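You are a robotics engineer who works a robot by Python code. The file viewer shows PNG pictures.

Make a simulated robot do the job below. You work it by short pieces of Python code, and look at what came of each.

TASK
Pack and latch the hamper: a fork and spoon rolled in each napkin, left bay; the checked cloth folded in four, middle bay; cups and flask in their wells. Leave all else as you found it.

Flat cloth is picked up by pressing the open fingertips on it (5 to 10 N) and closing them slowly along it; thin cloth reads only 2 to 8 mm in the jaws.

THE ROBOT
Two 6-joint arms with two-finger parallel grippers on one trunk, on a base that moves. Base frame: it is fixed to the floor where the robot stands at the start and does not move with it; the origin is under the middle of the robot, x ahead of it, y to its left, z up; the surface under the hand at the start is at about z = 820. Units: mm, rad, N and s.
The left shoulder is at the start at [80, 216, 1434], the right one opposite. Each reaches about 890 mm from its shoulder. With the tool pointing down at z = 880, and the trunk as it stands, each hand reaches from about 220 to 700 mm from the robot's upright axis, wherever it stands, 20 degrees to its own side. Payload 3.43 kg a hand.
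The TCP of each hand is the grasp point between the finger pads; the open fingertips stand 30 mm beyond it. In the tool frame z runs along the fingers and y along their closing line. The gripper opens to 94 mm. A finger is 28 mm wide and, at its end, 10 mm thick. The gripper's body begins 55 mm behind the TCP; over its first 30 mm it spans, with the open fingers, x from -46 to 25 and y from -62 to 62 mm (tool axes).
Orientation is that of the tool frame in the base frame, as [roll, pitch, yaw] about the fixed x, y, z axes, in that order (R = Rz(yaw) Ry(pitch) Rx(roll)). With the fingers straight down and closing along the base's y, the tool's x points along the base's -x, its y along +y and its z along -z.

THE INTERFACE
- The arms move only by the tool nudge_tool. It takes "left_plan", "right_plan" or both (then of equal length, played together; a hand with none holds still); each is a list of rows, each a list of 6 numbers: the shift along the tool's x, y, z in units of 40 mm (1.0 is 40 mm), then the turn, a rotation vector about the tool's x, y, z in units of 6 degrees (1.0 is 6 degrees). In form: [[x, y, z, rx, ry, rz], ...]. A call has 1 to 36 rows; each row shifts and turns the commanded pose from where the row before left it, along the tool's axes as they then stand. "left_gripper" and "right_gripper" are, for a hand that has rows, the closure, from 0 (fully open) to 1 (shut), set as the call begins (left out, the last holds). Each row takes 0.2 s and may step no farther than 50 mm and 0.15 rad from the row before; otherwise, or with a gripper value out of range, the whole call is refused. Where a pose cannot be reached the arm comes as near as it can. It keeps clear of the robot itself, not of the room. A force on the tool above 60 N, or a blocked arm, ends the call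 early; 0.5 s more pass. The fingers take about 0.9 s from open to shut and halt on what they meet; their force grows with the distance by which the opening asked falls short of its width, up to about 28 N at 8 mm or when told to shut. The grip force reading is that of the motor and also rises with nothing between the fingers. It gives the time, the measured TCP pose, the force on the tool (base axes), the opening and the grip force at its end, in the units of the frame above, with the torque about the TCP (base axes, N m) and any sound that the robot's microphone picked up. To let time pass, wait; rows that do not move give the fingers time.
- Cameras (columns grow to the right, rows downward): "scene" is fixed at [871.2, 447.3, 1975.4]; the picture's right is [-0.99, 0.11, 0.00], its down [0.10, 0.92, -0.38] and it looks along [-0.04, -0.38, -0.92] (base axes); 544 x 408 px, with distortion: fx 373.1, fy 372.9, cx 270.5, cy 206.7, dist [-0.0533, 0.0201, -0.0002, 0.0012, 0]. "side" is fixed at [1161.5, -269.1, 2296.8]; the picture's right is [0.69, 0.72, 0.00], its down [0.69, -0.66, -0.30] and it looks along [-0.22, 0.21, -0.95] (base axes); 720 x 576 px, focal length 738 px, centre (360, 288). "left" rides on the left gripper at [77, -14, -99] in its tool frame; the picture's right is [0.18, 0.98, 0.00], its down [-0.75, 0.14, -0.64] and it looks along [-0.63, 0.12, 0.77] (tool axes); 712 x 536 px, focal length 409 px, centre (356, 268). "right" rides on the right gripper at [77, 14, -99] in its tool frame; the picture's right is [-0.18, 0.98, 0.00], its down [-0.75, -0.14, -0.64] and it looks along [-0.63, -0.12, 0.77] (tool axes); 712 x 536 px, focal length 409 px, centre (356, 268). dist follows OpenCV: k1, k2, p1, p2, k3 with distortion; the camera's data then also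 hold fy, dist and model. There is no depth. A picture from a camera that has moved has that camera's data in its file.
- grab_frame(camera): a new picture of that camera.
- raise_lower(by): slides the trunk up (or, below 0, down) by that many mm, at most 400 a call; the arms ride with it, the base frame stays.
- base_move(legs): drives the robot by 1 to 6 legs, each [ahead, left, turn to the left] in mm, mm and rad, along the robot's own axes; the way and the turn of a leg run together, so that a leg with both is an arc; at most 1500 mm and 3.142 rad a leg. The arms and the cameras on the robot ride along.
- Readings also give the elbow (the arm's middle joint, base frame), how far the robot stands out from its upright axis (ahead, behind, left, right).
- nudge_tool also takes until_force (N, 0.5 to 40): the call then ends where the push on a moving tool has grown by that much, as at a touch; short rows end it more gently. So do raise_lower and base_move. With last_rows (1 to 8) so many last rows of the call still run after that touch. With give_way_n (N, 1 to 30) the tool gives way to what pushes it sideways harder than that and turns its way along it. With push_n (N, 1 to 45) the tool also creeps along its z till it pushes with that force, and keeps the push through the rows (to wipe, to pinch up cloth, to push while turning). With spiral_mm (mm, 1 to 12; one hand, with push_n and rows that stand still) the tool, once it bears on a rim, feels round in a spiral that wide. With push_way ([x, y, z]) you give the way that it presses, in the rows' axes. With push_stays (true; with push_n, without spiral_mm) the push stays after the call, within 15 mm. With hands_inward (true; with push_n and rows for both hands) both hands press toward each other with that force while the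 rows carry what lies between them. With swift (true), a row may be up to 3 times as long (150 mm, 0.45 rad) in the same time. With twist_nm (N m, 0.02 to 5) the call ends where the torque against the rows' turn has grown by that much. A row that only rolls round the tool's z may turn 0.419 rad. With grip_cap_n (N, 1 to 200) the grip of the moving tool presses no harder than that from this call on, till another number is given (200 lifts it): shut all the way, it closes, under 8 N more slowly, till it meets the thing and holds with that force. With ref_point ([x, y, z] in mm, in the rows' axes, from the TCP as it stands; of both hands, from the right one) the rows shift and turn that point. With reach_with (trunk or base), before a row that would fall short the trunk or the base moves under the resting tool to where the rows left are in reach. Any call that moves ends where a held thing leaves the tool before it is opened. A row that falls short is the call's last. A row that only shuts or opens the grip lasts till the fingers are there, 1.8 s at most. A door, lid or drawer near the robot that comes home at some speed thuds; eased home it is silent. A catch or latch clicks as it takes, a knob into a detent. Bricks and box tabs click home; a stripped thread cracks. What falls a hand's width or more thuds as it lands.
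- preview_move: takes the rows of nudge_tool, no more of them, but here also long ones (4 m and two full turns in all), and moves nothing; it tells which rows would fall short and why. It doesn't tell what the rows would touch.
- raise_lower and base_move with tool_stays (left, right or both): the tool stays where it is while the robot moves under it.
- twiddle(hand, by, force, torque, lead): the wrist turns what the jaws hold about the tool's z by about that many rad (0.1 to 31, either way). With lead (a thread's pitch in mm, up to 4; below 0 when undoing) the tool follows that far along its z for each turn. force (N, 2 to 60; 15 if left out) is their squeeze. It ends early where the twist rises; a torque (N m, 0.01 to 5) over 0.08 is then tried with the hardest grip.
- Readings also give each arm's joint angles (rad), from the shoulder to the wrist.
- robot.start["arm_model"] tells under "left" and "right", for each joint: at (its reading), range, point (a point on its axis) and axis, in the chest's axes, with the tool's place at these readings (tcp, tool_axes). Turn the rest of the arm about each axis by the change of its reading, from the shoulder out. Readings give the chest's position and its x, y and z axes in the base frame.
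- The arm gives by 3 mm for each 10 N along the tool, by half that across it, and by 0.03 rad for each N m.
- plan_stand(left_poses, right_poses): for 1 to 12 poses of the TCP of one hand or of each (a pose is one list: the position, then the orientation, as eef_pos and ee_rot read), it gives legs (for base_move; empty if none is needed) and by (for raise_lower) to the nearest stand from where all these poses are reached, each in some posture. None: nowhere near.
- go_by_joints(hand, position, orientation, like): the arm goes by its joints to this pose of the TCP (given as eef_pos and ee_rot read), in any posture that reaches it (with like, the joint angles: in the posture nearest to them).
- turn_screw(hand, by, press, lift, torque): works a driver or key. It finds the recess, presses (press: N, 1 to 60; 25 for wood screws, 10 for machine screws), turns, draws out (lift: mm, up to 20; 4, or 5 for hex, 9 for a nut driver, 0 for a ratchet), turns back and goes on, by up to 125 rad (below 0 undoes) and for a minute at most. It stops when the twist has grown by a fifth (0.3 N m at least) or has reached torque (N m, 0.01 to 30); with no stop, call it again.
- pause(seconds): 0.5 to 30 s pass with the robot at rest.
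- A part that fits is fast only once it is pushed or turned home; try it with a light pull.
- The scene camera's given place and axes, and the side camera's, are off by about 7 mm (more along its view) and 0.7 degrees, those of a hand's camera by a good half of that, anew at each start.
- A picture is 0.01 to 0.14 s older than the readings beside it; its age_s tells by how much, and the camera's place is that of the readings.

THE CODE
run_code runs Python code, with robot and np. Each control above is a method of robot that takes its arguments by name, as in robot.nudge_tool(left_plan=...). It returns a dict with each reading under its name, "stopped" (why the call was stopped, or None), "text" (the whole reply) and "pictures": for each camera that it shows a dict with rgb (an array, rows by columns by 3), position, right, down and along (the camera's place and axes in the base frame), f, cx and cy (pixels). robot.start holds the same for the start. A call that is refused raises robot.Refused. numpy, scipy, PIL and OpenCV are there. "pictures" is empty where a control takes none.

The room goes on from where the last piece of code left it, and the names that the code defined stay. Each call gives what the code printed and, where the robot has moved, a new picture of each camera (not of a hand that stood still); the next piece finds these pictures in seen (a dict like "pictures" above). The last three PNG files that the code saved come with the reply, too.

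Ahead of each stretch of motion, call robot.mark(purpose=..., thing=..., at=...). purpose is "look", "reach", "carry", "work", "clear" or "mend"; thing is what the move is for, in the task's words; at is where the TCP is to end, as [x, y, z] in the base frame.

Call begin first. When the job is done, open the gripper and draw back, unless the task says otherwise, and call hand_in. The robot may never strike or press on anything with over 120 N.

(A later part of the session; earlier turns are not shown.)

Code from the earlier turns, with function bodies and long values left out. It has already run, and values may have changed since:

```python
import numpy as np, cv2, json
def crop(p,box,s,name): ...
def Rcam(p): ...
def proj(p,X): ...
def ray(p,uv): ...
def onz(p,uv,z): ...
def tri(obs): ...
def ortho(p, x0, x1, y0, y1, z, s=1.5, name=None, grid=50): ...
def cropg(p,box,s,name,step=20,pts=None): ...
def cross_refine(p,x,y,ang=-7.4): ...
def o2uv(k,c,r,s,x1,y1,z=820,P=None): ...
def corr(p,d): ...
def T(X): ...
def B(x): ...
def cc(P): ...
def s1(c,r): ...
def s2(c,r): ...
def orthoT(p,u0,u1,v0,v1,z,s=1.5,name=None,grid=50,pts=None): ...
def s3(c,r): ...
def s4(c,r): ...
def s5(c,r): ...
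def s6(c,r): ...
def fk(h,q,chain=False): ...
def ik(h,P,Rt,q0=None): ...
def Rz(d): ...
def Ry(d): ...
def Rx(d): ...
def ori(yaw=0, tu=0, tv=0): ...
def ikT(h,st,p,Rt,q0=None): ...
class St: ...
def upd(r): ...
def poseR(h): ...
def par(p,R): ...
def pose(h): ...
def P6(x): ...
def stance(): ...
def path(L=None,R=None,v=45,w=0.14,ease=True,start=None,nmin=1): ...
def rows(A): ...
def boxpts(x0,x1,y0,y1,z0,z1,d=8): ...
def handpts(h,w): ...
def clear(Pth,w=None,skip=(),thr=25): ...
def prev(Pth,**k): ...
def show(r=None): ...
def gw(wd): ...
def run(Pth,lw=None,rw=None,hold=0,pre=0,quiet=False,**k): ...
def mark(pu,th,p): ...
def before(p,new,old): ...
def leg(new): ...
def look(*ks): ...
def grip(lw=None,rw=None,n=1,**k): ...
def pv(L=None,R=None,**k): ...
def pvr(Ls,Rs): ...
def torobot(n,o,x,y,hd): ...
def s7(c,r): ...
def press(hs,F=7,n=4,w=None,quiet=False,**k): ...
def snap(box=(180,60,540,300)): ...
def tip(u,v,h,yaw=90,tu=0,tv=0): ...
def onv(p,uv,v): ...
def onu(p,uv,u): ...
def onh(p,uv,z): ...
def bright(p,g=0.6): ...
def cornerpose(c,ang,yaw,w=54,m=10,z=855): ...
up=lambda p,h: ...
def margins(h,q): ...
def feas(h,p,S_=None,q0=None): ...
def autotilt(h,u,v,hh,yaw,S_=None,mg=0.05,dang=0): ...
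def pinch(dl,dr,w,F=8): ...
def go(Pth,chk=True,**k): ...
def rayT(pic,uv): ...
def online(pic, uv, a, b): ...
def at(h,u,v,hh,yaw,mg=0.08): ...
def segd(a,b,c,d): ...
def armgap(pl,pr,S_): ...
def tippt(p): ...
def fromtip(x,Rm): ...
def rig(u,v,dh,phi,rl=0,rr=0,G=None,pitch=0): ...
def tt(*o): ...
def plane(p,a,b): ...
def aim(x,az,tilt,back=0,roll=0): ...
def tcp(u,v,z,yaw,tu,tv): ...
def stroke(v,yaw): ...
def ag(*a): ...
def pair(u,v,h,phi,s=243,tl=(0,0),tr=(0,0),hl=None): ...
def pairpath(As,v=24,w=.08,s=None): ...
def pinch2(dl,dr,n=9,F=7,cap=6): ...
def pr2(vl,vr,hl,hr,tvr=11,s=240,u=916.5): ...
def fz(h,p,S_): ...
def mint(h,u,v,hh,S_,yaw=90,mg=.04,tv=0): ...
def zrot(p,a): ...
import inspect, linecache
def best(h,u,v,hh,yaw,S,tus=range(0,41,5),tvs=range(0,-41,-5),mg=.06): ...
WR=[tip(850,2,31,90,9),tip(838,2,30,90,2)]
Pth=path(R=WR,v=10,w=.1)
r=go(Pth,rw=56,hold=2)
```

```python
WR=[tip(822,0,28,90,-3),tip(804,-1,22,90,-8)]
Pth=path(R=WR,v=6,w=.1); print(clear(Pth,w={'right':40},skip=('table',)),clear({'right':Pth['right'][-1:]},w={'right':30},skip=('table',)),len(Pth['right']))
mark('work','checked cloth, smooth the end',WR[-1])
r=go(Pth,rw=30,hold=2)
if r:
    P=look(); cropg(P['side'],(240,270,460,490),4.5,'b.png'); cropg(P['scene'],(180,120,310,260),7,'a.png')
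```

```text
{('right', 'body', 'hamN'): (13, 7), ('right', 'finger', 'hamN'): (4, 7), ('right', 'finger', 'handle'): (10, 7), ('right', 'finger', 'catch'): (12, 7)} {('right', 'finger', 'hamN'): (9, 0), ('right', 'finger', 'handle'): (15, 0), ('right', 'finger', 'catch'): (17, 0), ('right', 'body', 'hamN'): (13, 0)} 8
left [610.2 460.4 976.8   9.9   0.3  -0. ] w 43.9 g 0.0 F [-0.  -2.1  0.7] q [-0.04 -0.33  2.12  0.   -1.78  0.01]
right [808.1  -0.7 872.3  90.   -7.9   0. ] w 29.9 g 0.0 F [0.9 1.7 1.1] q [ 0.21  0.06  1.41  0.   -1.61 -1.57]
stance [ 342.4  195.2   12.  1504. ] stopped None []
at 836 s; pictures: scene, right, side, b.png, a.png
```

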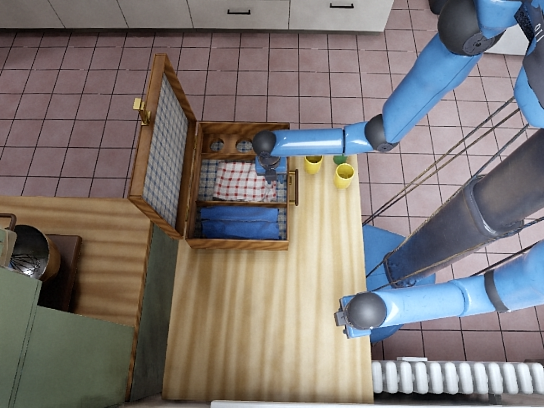

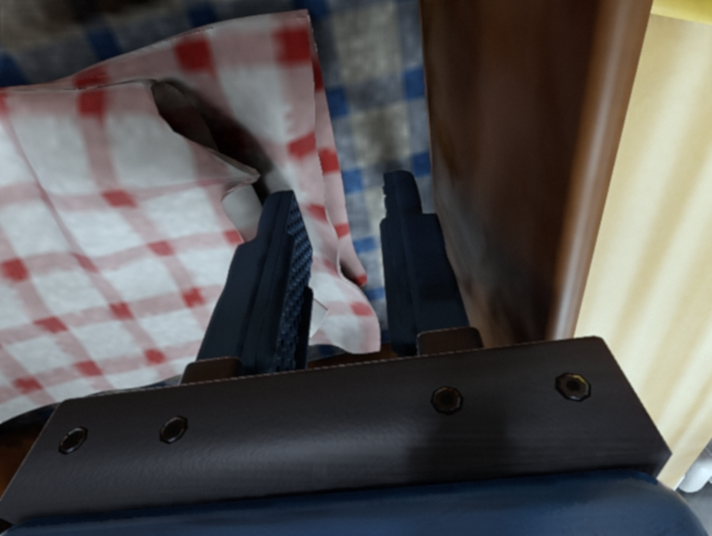

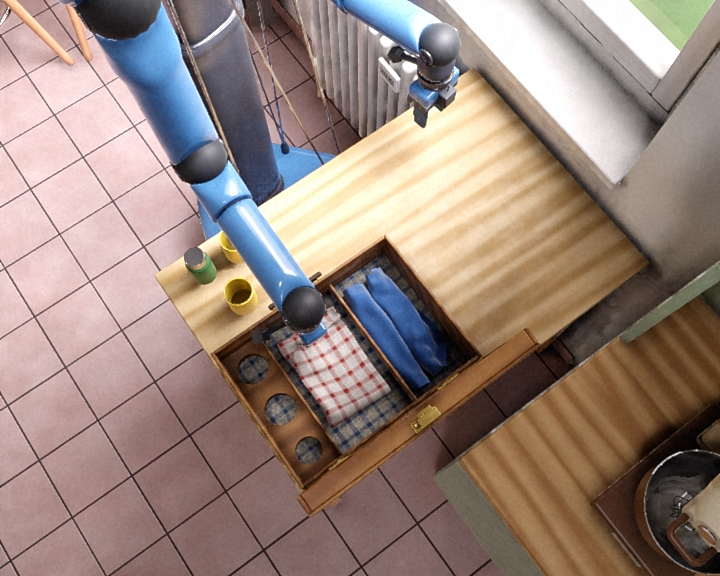

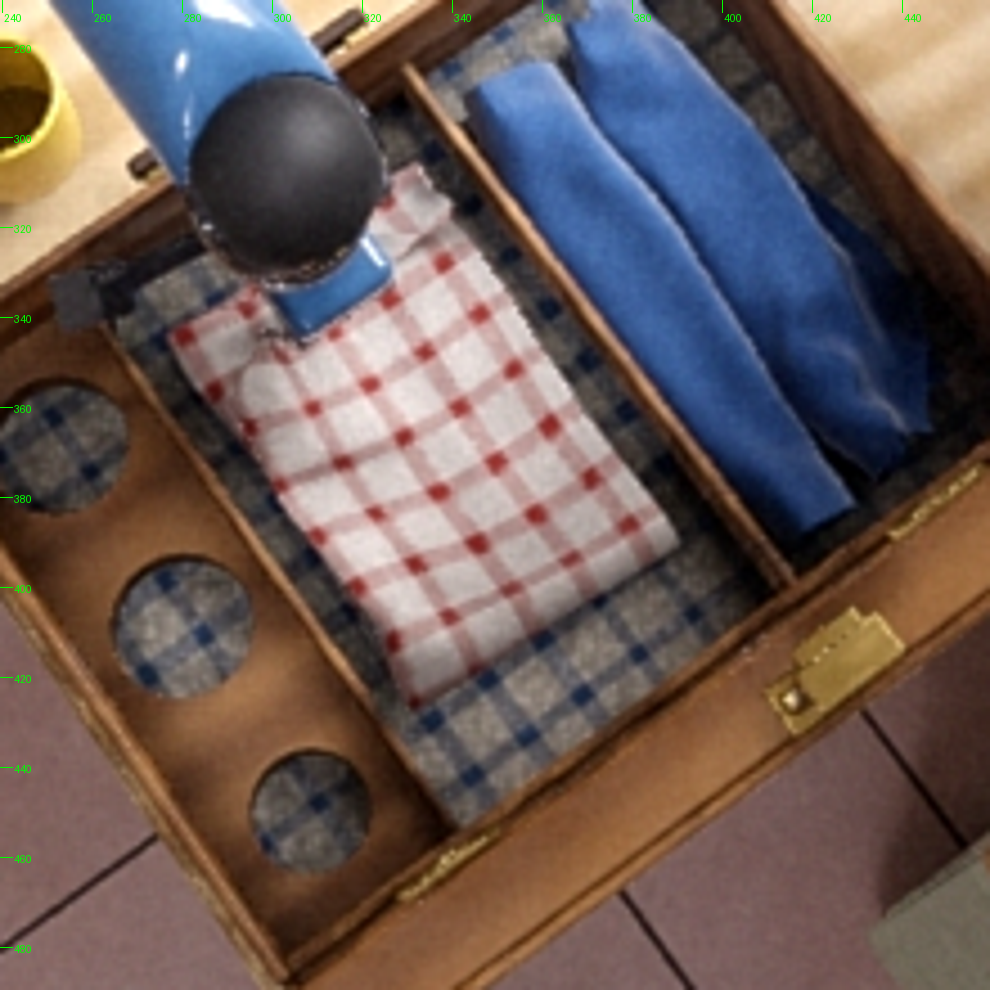

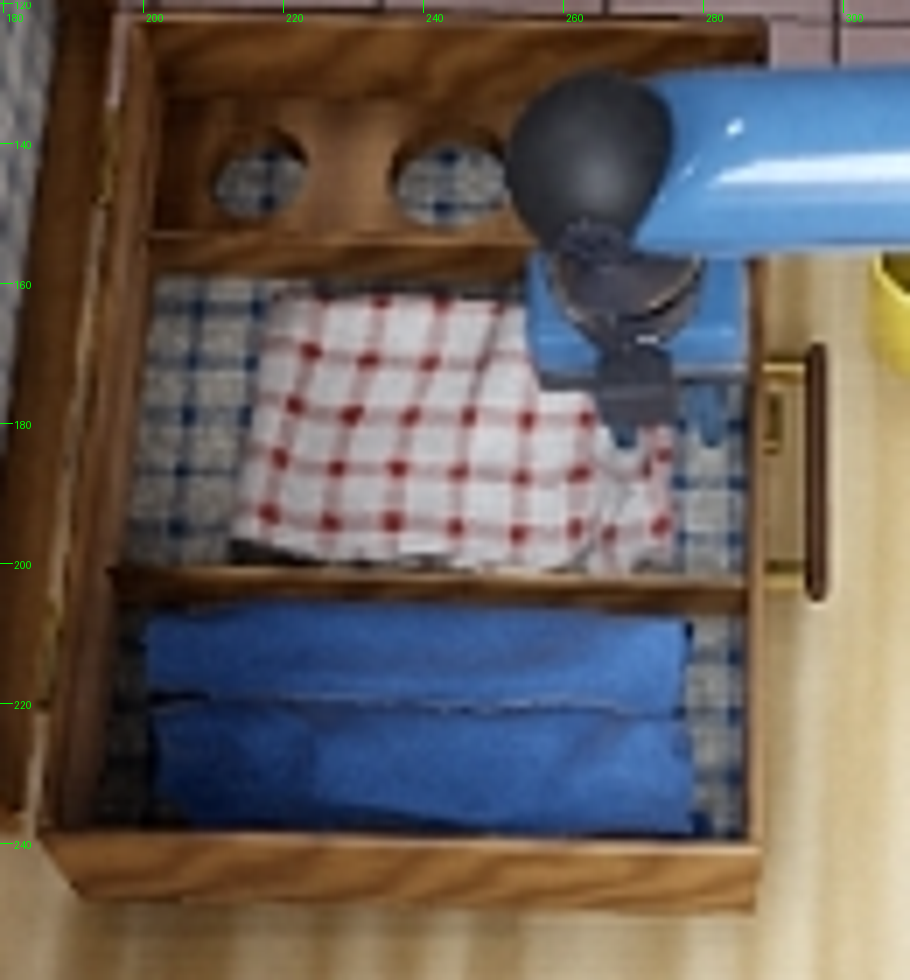

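```python
def gam(p,g=.6):
    q=dict(p); q['rgb']=np.clip((p['rgb']/255.)**g*255,0,255).astype('uint8'); return q
cropg(gam(P['right']),(60,0,460,380),2.7,'a.png',20)
orthoT(gam(P['right']),770,930,-90,100,838,5.5,'b.png',10)
```

```text
at 836 s; pictures: a.png, b.png
```

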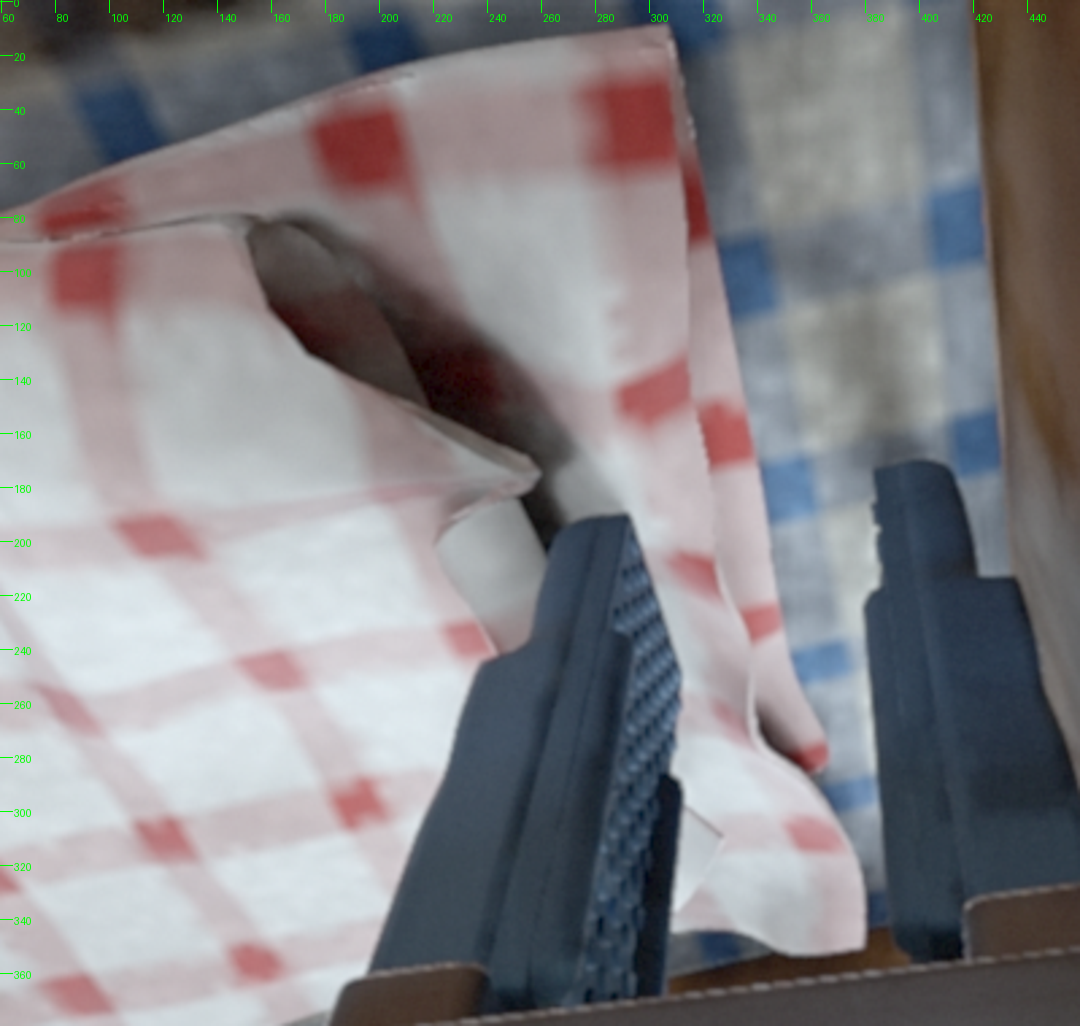

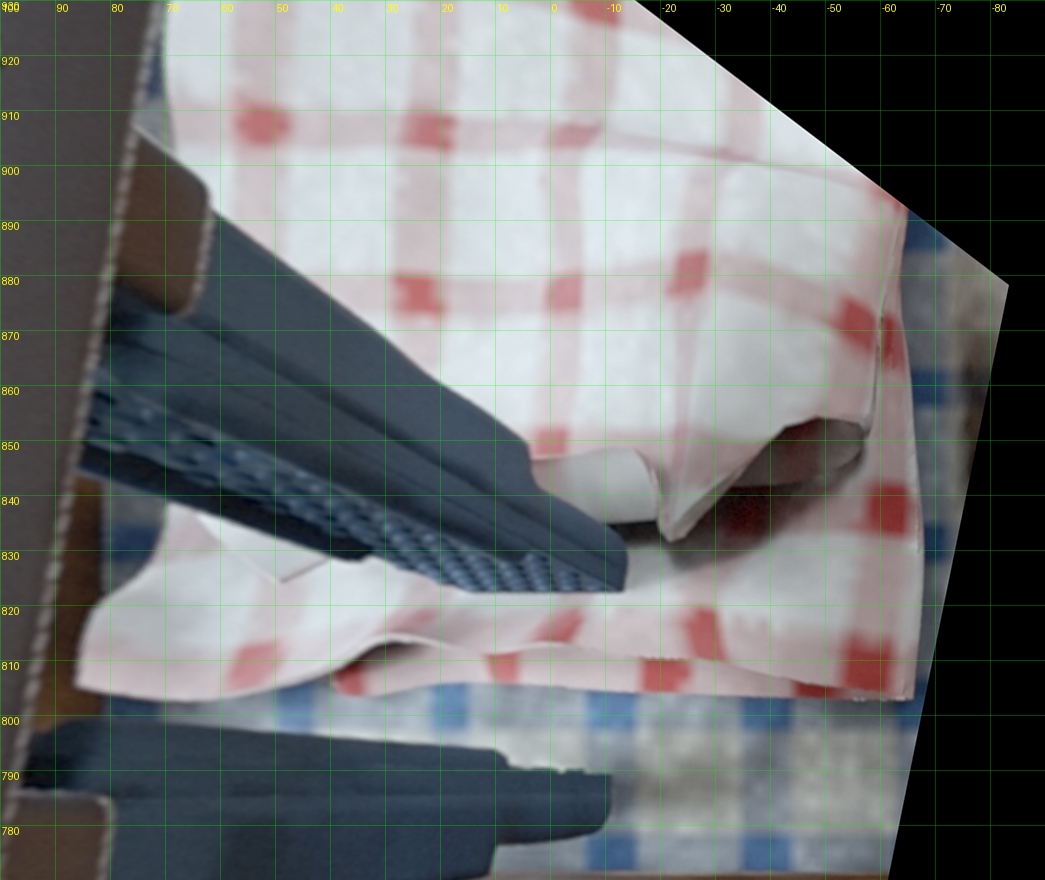

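```python
WR=[tip(806,-1,45,90,-6),tip(815,-3,85,90,0)]
Pth=path(R=WR,v=20,w=.1); print(clear(Pth,w={'right':30},skip=('table',)))
mark('clear','checked cloth',WR[-1])
r=go(Pth,hold=1)
if r:
    P=look(); cropg(gam(P['side'],.8),(260,290,420,450),6,'b.png'); cropg(gam(P['right']),(60,0,460,330),2.7,'a.png',20); cropg(P['scene'],(195,145,295,215),10,'c.png',10)
```

```text
{('right', 'finger', 'hamN'): (8, 0), ('right', 'finger', 'handle'): (15, 0), ('right', 'finger', 'catch'): (16, 1), ('right', 'body', 'hamN'): (13, 0)}
left [610.1 460.4 976.9   9.9   0.3  -0. ] w 43.9 g 0.0 F [-0.  -2.   0.7] q [-0.04 -0.33  2.12  0.   -1.78  0.01]
right [814.9  -2.9 935.6  90.   -0.1   0.2] w 29.9 g 0.0 F [-0.2  2.2 -1.1] q [ 0.22 -0.02  1.7   0.   -1.69 -1.58]
stance [ 342.2  195.2   12.  1504. ] stopped None []
at 837 s; pictures: scene, right, side, b.png, a.png, c.png
```

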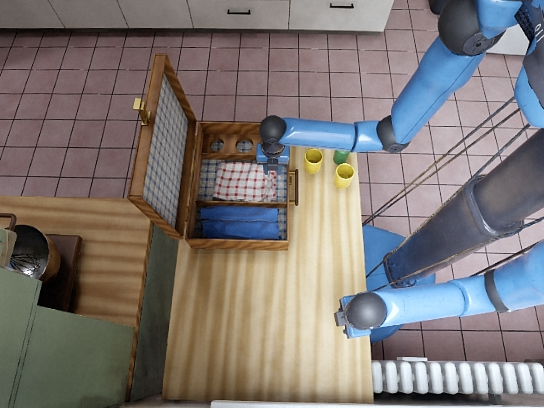

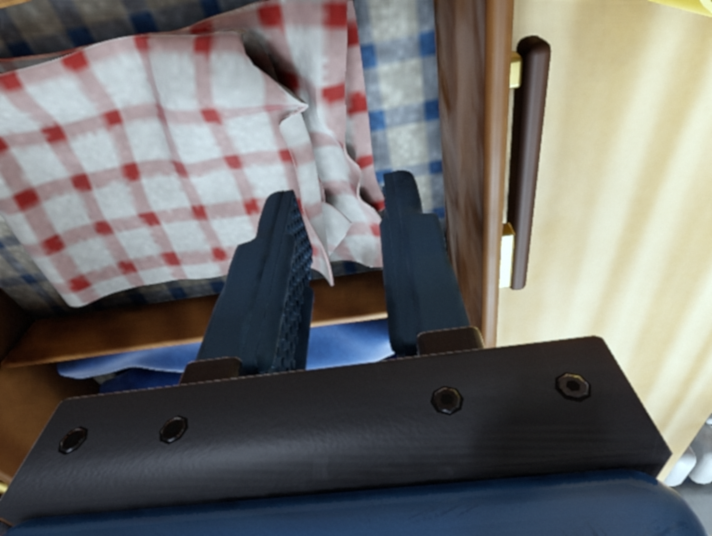

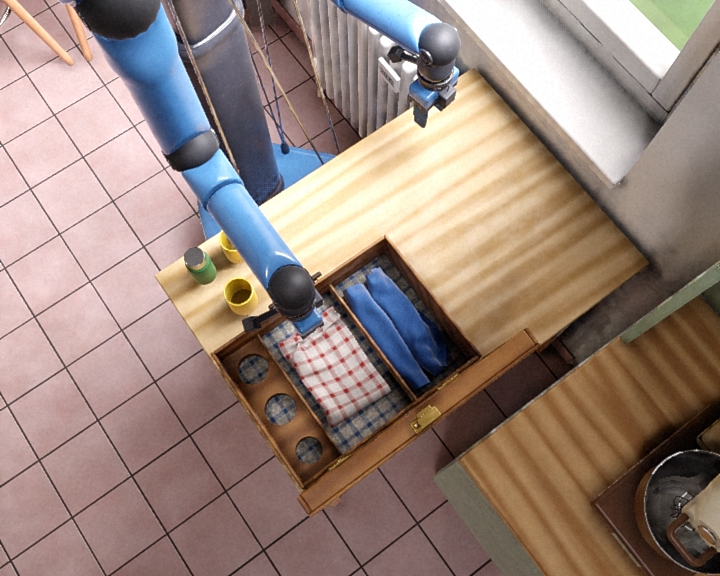

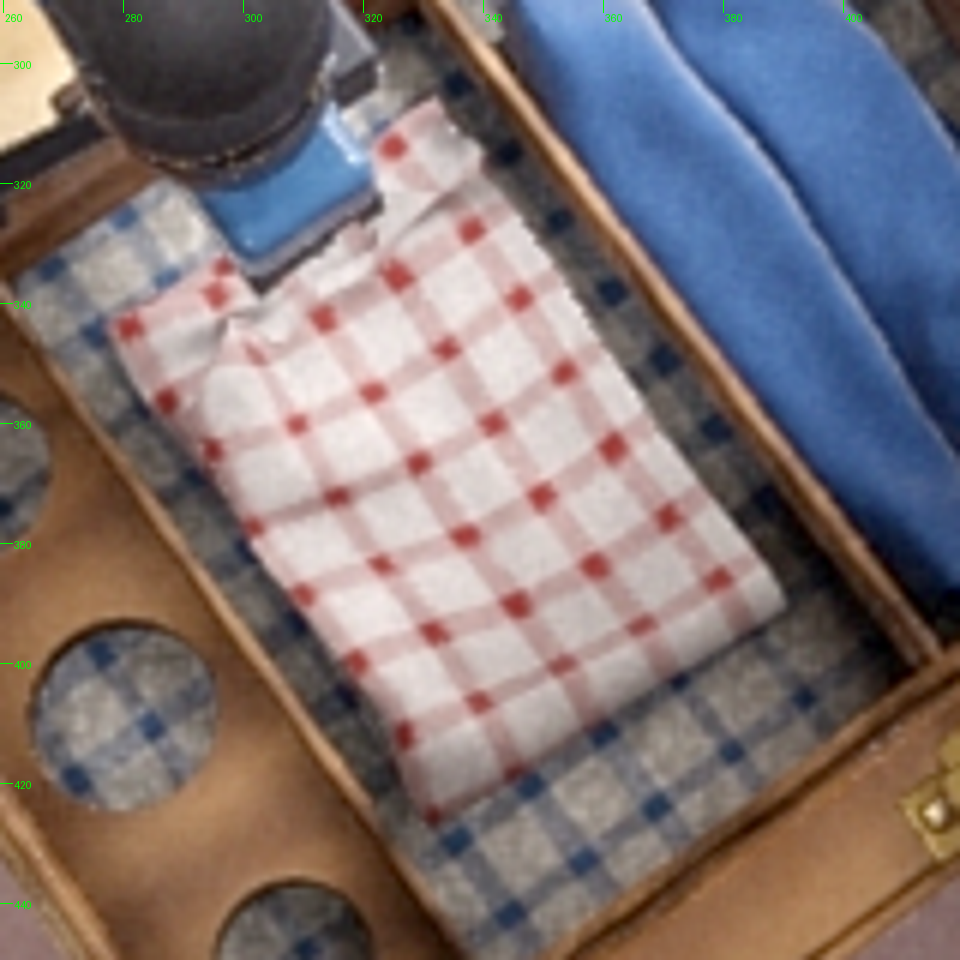

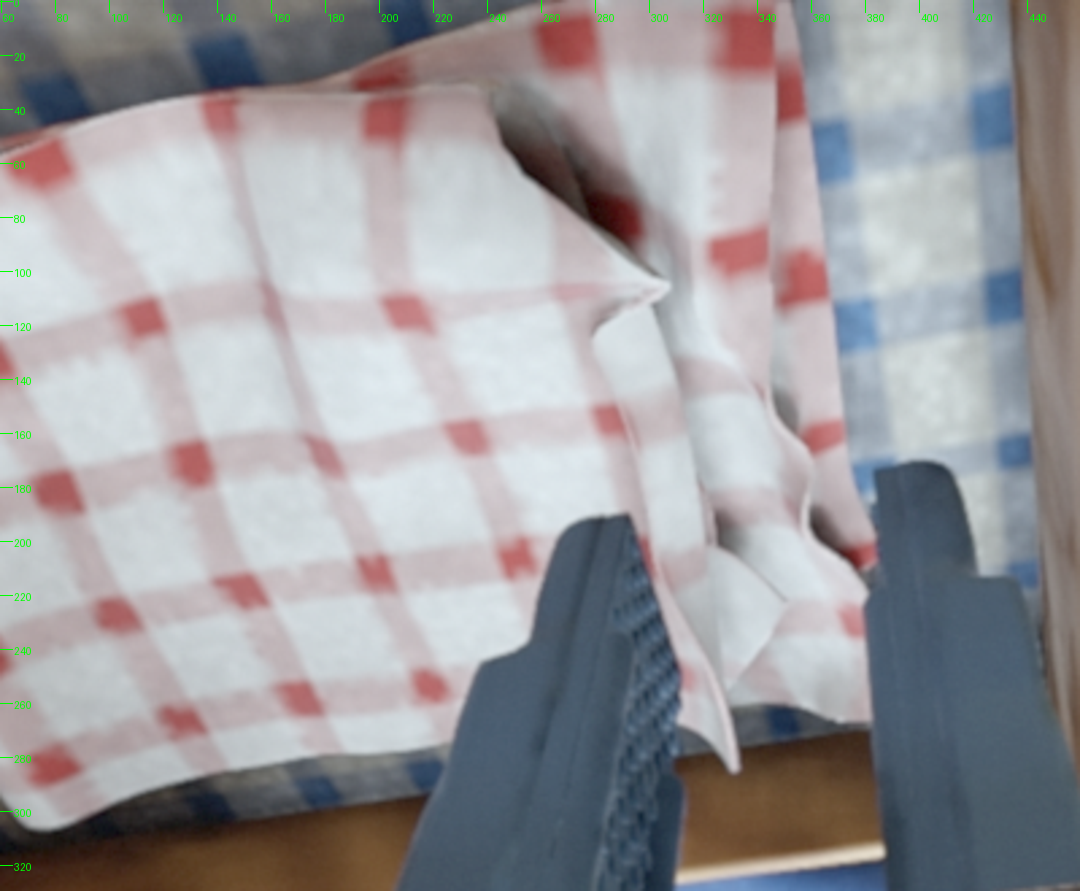

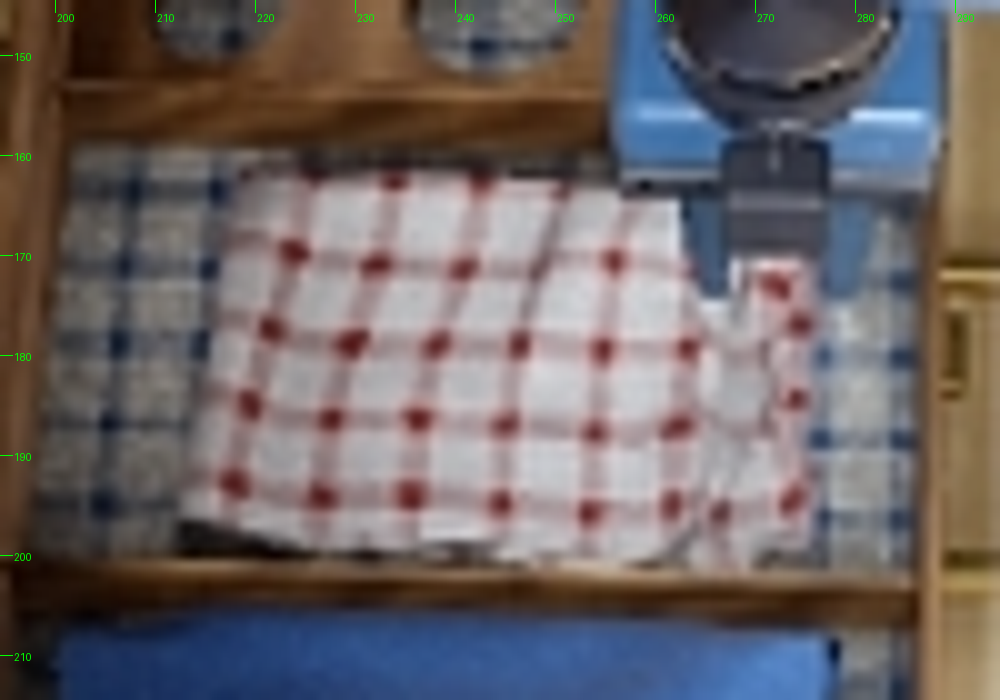

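```python
Ss,Sc,R_=P['side'],P['scene'],P['right']
def ray(p,uv,zs): return [onh(p,uv,z) for z in zs]
zs=(832,842,852,862,872)
for nm,uv in [('L1',(332,286)),('L2',(350,222)),('L3',(381,267)),('hem mid',(281,126)),('peak',(306,106)),('closed',(240,32))]:
    X=ray(R_,uv,zs); print(nm,[np.round(x).tolist() for x in X]); print('   side',[np.round(proj(Ss,B(x))[0],1).tolist() for x in X]); print('   scene',[np.round(proj(Sc,B(x))[0],1).tolist() for x in X])
cropg(Ss,(285,295,355,365),14,'a.png',5)
cropg(Sc,(250,160,285,206),20,'b.png',5)
```

```text
Traceback (most recent call last):
  File "code340", line 5, in <module>
    X=ray(R_,uv,zs); print(nm,[np.round(x).tolist() for x in X]); print('   side',[np.round(proj(Ss,B(x))[0],1).tolist() for x in X]); print('   scene',[np.round(proj(Sc,B(x))[0],1).tolist() for x in X])
  File "code340", line 2, in ray
    def ray(p,uv,zs): return [onh(p,uv,z) for z in zs]
                              ~~~^^^^^^^^
  File "code34", line 6, in onh
    def onh(p,uv,z): return T(onz(p,uv,z))
                              ~~~^^^^^^^^
  File "code2", line 19, in onz
    d=ray(p,uv); return p['position']+d*(z-p['position'][2])/d[2]
TypeError: ray() missing 1 required positional argument: 'zs'
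at 837 s; pictures: none, as the robot has not moved
```

```python
import ast
last=None
for k in sorted([k for k in linecache.cache if k.startswith('code')],key=lambda s:int(s[4:])):
    src=''.join(linecache.cache[k][2])
    try: tr=ast.parse(src)
    except: continue
    for n in tr.body:
        if isinstance(n,ast.FunctionDef) and n.name=='ray' and len(n.args.args)==2: last=ast.get_source_segment(src,n)
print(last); exec(last)
zs=(832,842,852,862,872)
for nm,uv in [('L1',(332,286)),('L2',(350,222)),('L3',(381,267)),('hem mid',(281,126)),('peak',(306,106)),('closed',(240,32))]:
    X=[onh(R_,uv,z) for z in zs]; print(nm,[np.round(x).tolist() for x in X]); print('   side',[np.round(proj(Ss,B(x))[0],1).tolist() for x in X]); print('   scene',[np.round(proj(Sc,B(x))[0],1).tolist() for x in X])
cropg(Ss,(285,295,355,365),14,'a.png',5)
cropg(Sc,(250,160,285,206),20,'b.png',5)
```

```text
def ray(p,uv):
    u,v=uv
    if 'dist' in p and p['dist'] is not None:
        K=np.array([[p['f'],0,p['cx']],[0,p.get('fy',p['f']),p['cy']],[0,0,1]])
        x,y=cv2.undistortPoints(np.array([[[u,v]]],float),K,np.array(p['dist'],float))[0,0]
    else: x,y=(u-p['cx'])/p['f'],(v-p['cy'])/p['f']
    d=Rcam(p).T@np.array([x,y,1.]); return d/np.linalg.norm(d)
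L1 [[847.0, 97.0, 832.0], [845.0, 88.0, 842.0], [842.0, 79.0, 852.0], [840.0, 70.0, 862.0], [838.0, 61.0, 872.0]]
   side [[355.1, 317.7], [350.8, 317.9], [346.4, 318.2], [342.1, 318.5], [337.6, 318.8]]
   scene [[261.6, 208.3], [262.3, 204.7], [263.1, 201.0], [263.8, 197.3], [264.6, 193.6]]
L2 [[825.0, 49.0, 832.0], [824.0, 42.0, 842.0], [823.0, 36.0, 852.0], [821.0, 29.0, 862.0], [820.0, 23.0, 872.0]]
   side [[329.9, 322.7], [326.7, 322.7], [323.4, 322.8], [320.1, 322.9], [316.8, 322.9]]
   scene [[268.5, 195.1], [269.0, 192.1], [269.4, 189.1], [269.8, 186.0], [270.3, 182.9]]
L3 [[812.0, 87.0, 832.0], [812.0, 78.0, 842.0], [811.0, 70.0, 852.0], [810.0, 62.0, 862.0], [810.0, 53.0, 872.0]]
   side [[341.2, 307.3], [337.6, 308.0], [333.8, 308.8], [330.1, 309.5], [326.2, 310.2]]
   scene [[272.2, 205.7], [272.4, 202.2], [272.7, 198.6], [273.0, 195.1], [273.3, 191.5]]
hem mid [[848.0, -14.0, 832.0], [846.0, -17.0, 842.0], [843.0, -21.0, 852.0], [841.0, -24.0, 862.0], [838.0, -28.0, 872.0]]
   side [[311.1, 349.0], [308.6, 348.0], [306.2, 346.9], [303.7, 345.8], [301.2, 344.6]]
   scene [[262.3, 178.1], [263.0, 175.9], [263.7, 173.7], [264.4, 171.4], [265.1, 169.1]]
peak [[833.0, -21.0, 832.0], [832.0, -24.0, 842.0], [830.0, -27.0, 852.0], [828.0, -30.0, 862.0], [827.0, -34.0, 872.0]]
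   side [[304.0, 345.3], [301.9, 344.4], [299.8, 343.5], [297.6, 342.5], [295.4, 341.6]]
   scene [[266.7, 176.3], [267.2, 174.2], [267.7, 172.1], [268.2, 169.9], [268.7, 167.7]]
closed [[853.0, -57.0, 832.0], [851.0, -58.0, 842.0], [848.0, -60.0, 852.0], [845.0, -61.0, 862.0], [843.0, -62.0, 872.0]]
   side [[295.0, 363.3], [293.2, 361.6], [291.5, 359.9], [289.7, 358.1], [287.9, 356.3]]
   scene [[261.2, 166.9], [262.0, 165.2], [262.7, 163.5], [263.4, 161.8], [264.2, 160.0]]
at 837 s; pictures: a.png, b.png
```

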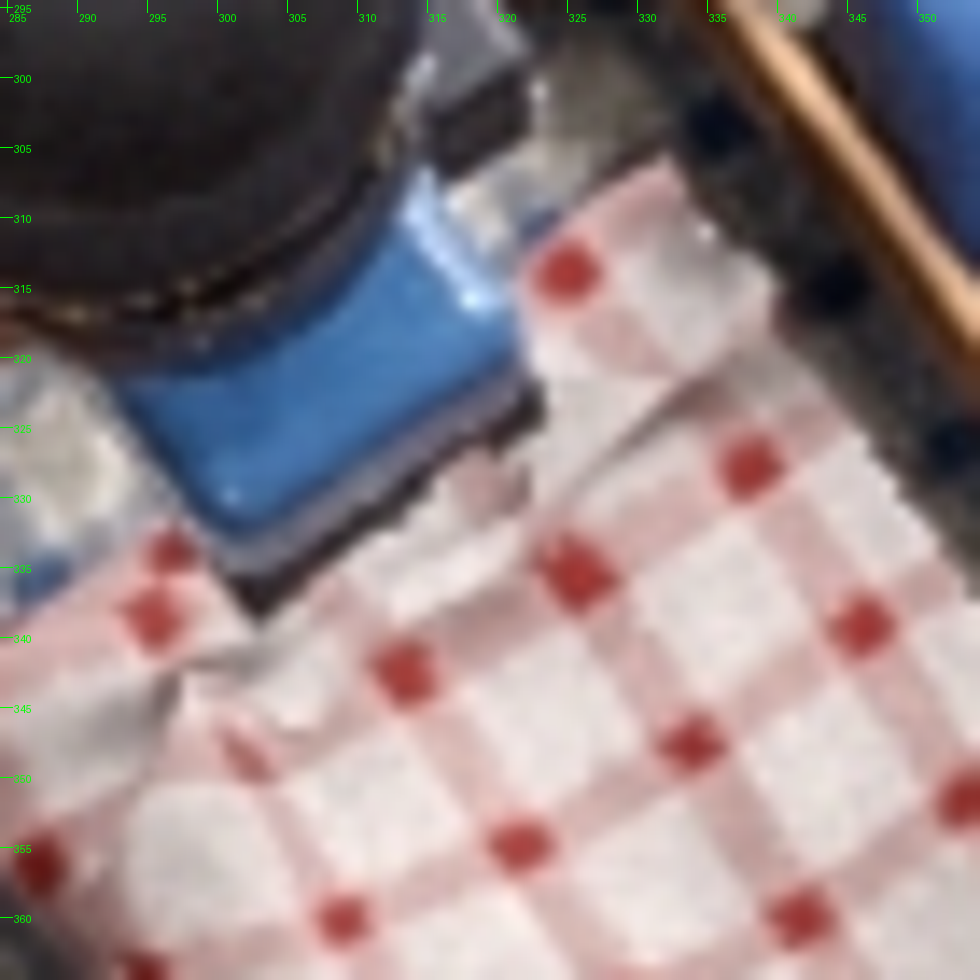

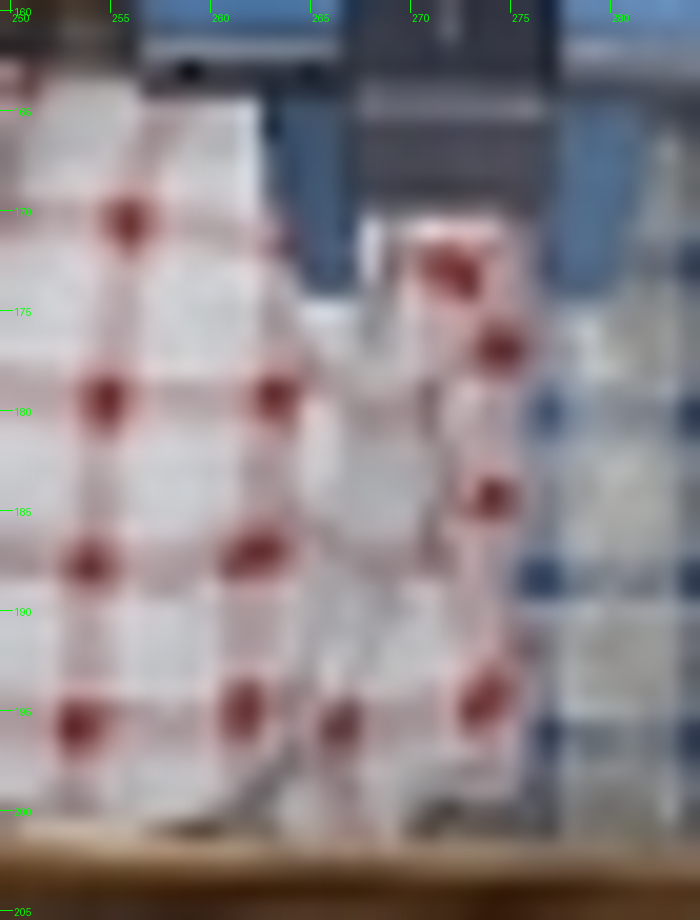

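```python
WR=[tip(850,15,74,50),tip(878,30,48,8),tip(872,33,29,0),tip(843,33,24,0)]
Pth=path(R=WR,v=16,w=.14); prev(Pth,w={'right':36},skip=('table',))
mark('work','checked cloth, pat the hem flat',tip(842,33,14,0))
r=go(Pth,rw=36)
if r:
    P=look(); cropg(gam(P['right']),(130,0,560,330),2.5,'a.png',20)
```

```text
rows 15 | every row is in reach
clear {('right', 'finger', 'hamN'): (14, 0), ('right', 'finger', 'divL'): (19, 13)}
left [610.  460.3 976.9   9.9   0.3  -0. ] w 43.9 g 0.0 F [ 0.  -1.9  0.7] q [-0.04 -0.33  2.12  0.   -1.78  0.01]
right [843.2  32.7 875.7   0.2  -0.3  -0.4] w 36.0 g 0.1 F [0.9 0.7 0.3] q [ 0.12  0.09  1.4  -0.01 -1.48  0.09]
stance [ 342.1  195.2   12.  1504. ] stopped None []
at 841 s; pictures: scene, right, side, a.png
```

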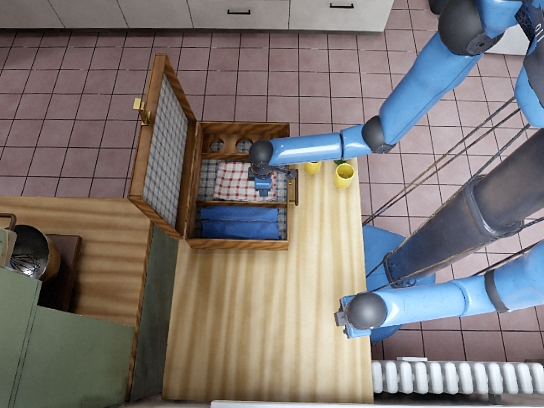

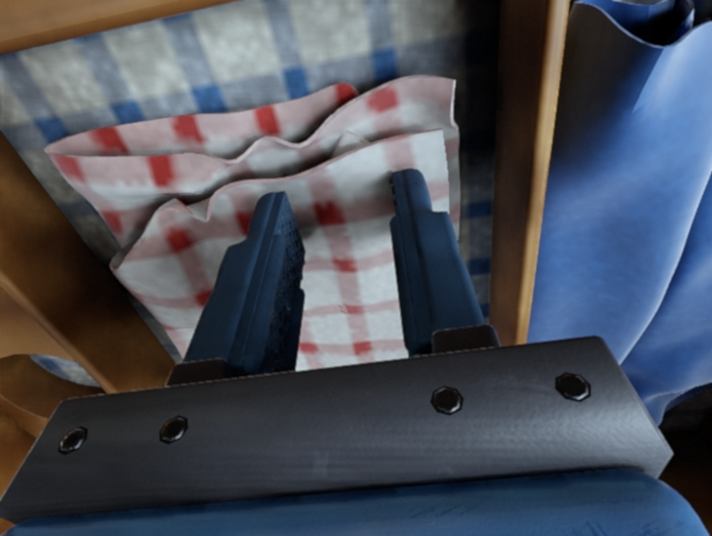

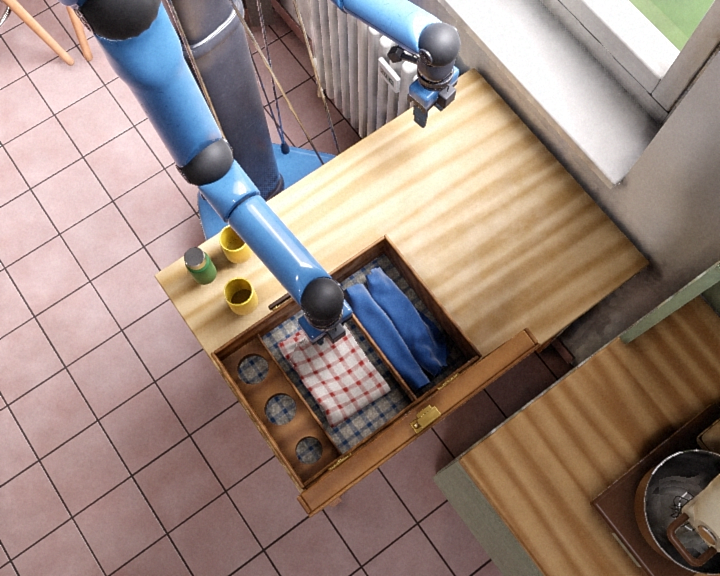

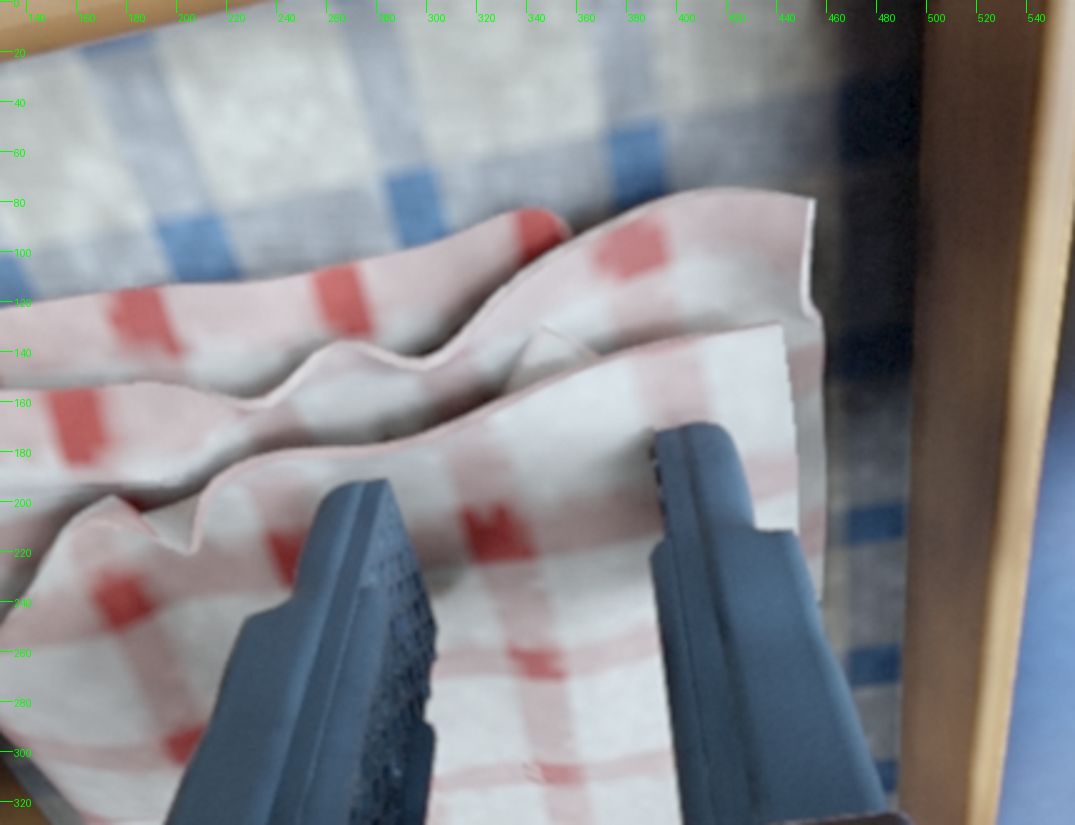

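```python
Pth=path(R=[tip(836,33,21,0),tip(834,33,16,0)],v=5)
r=go(Pth,quiet=True,until_force=6)
if r:
    r=press(['right'],5,5)
    Pth=path(R=[tip(834,33,45,0),tip(828,25,90,0)],v=20)
    mark('clear','checked cloth',tip(828,25,90,0))
    r=go(Pth,hold=1)
    P=look(); cropg(gam(P['right']),(130,0,560,330),2.5,'a.png',20); cropg(gam(P['side'],.8),(260,290,420,450),6,'b.png')
```

```text
left [610.1 460.4 976.8   9.9   0.3  -0. ] w 43.9 g 0.0 F [ 0.1 -1.8  0.7] q [-0.04 -0.33  2.12  0.   -1.78  0.01]
right [834.4  33.2 865.9  -0.3   0.2   0.1] w 36.0 g 0.1 F [0.7 1.5 4.3] q [ 0.12  0.06  1.39  0.   -1.45  0.09]
stance [ 342.3  195.3   12.  1504. ] stopped None []
left [610.2 460.4 976.8   9.9   0.3  -0. ] w 43.9 g 0.1 F [ 0.  -1.8  0.7] q [-0.04 -0.33  2.12  0.   -1.78  0.01]
right [827.   24.9 940.7   0.2   0.2   0.1] w 36.0 g 0.1 F [-0.5  1.5 -1.4] q [ 0.14  0.02  1.68  0.   -1.7   0.06]
stance [ 342.4  195.2   12.  1504. ] stopped None []
at 845 s; pictures: scene, right, side, a.png, b.png
```

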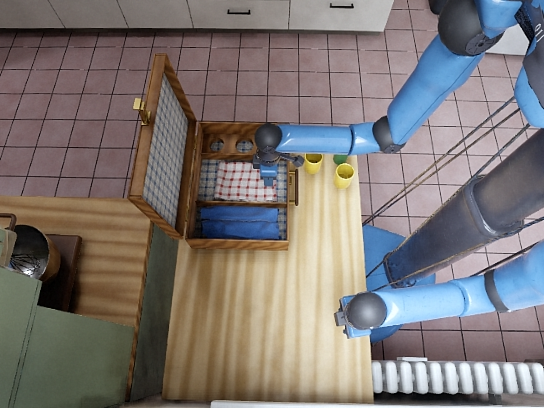

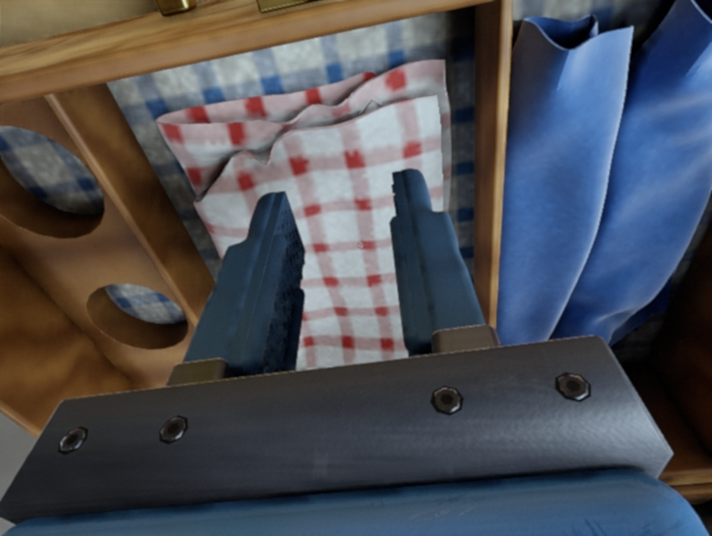

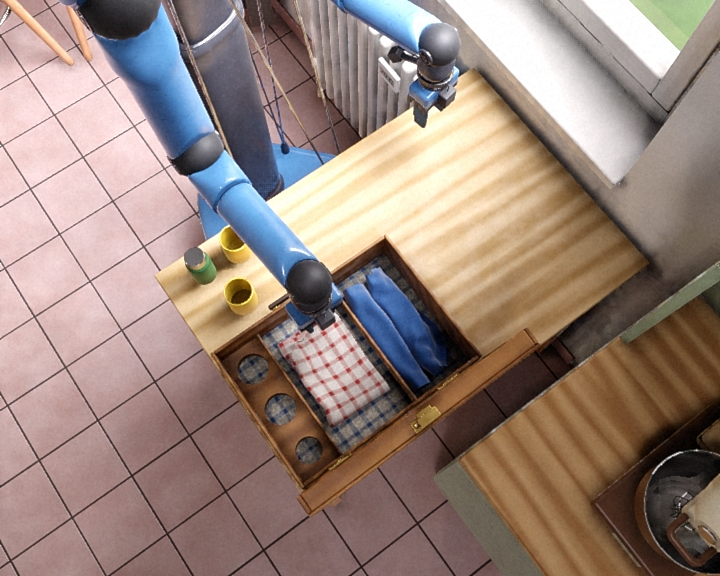

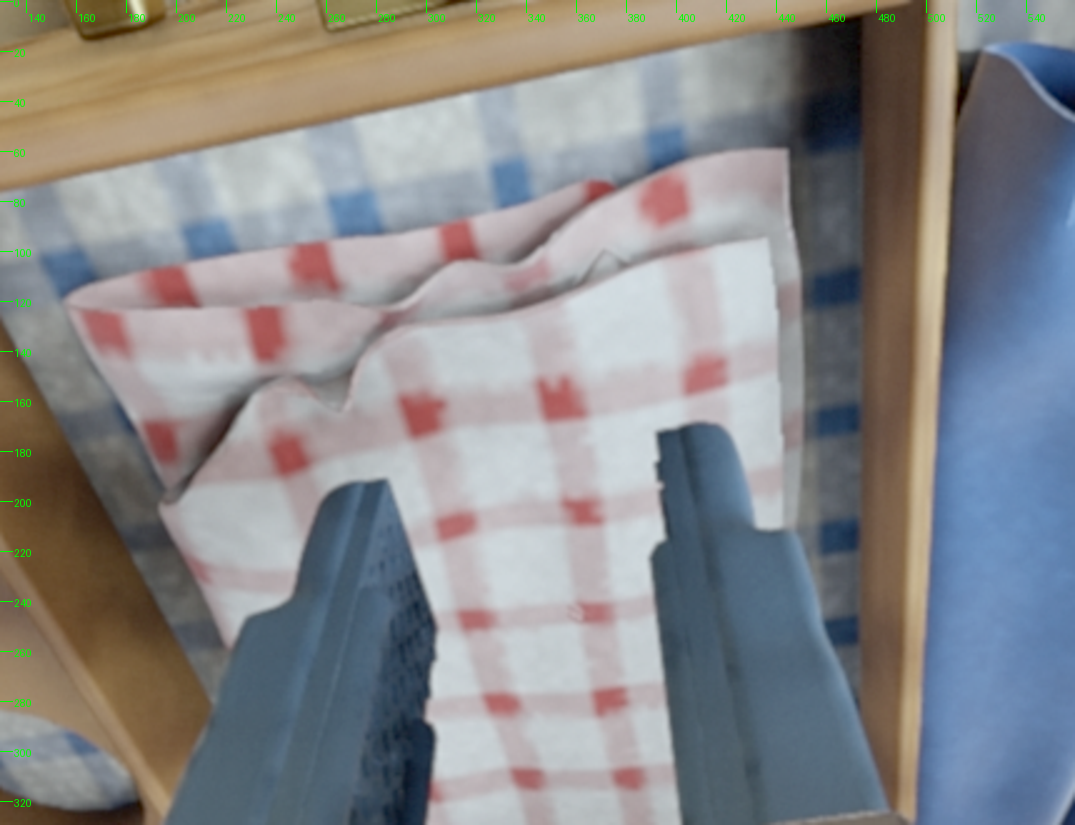

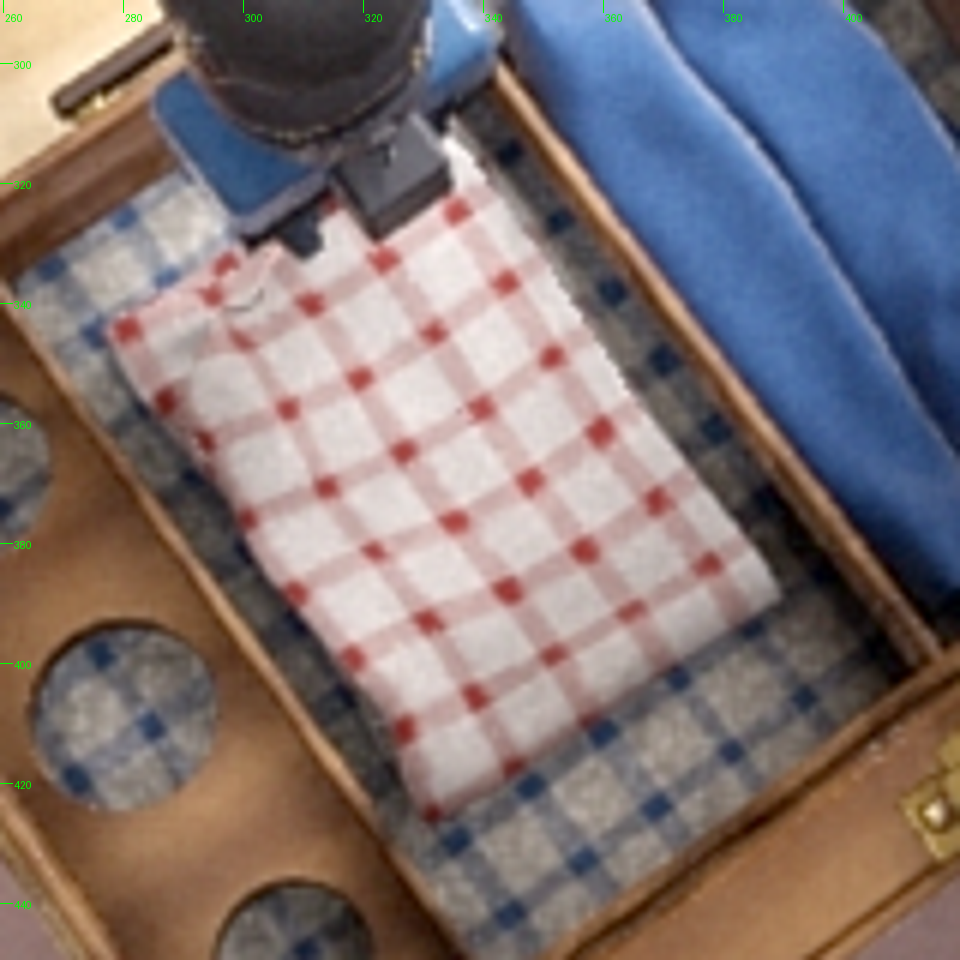

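```python
Ss,Sc,R_=P['side'],P['scene'],P['right']
orthoT(gam(Ss,.7),750,1080,-200,-60,850,3.2,'a.png',10)
orthoT(gam(R_,.7),760,1000,-200,-60,850,4,'b.png',10)
cropg(Ss,(170,210,280,325),8,'c.png',10)
```

```text
at 845 s; pictures: a.png, b.png, c.png
```

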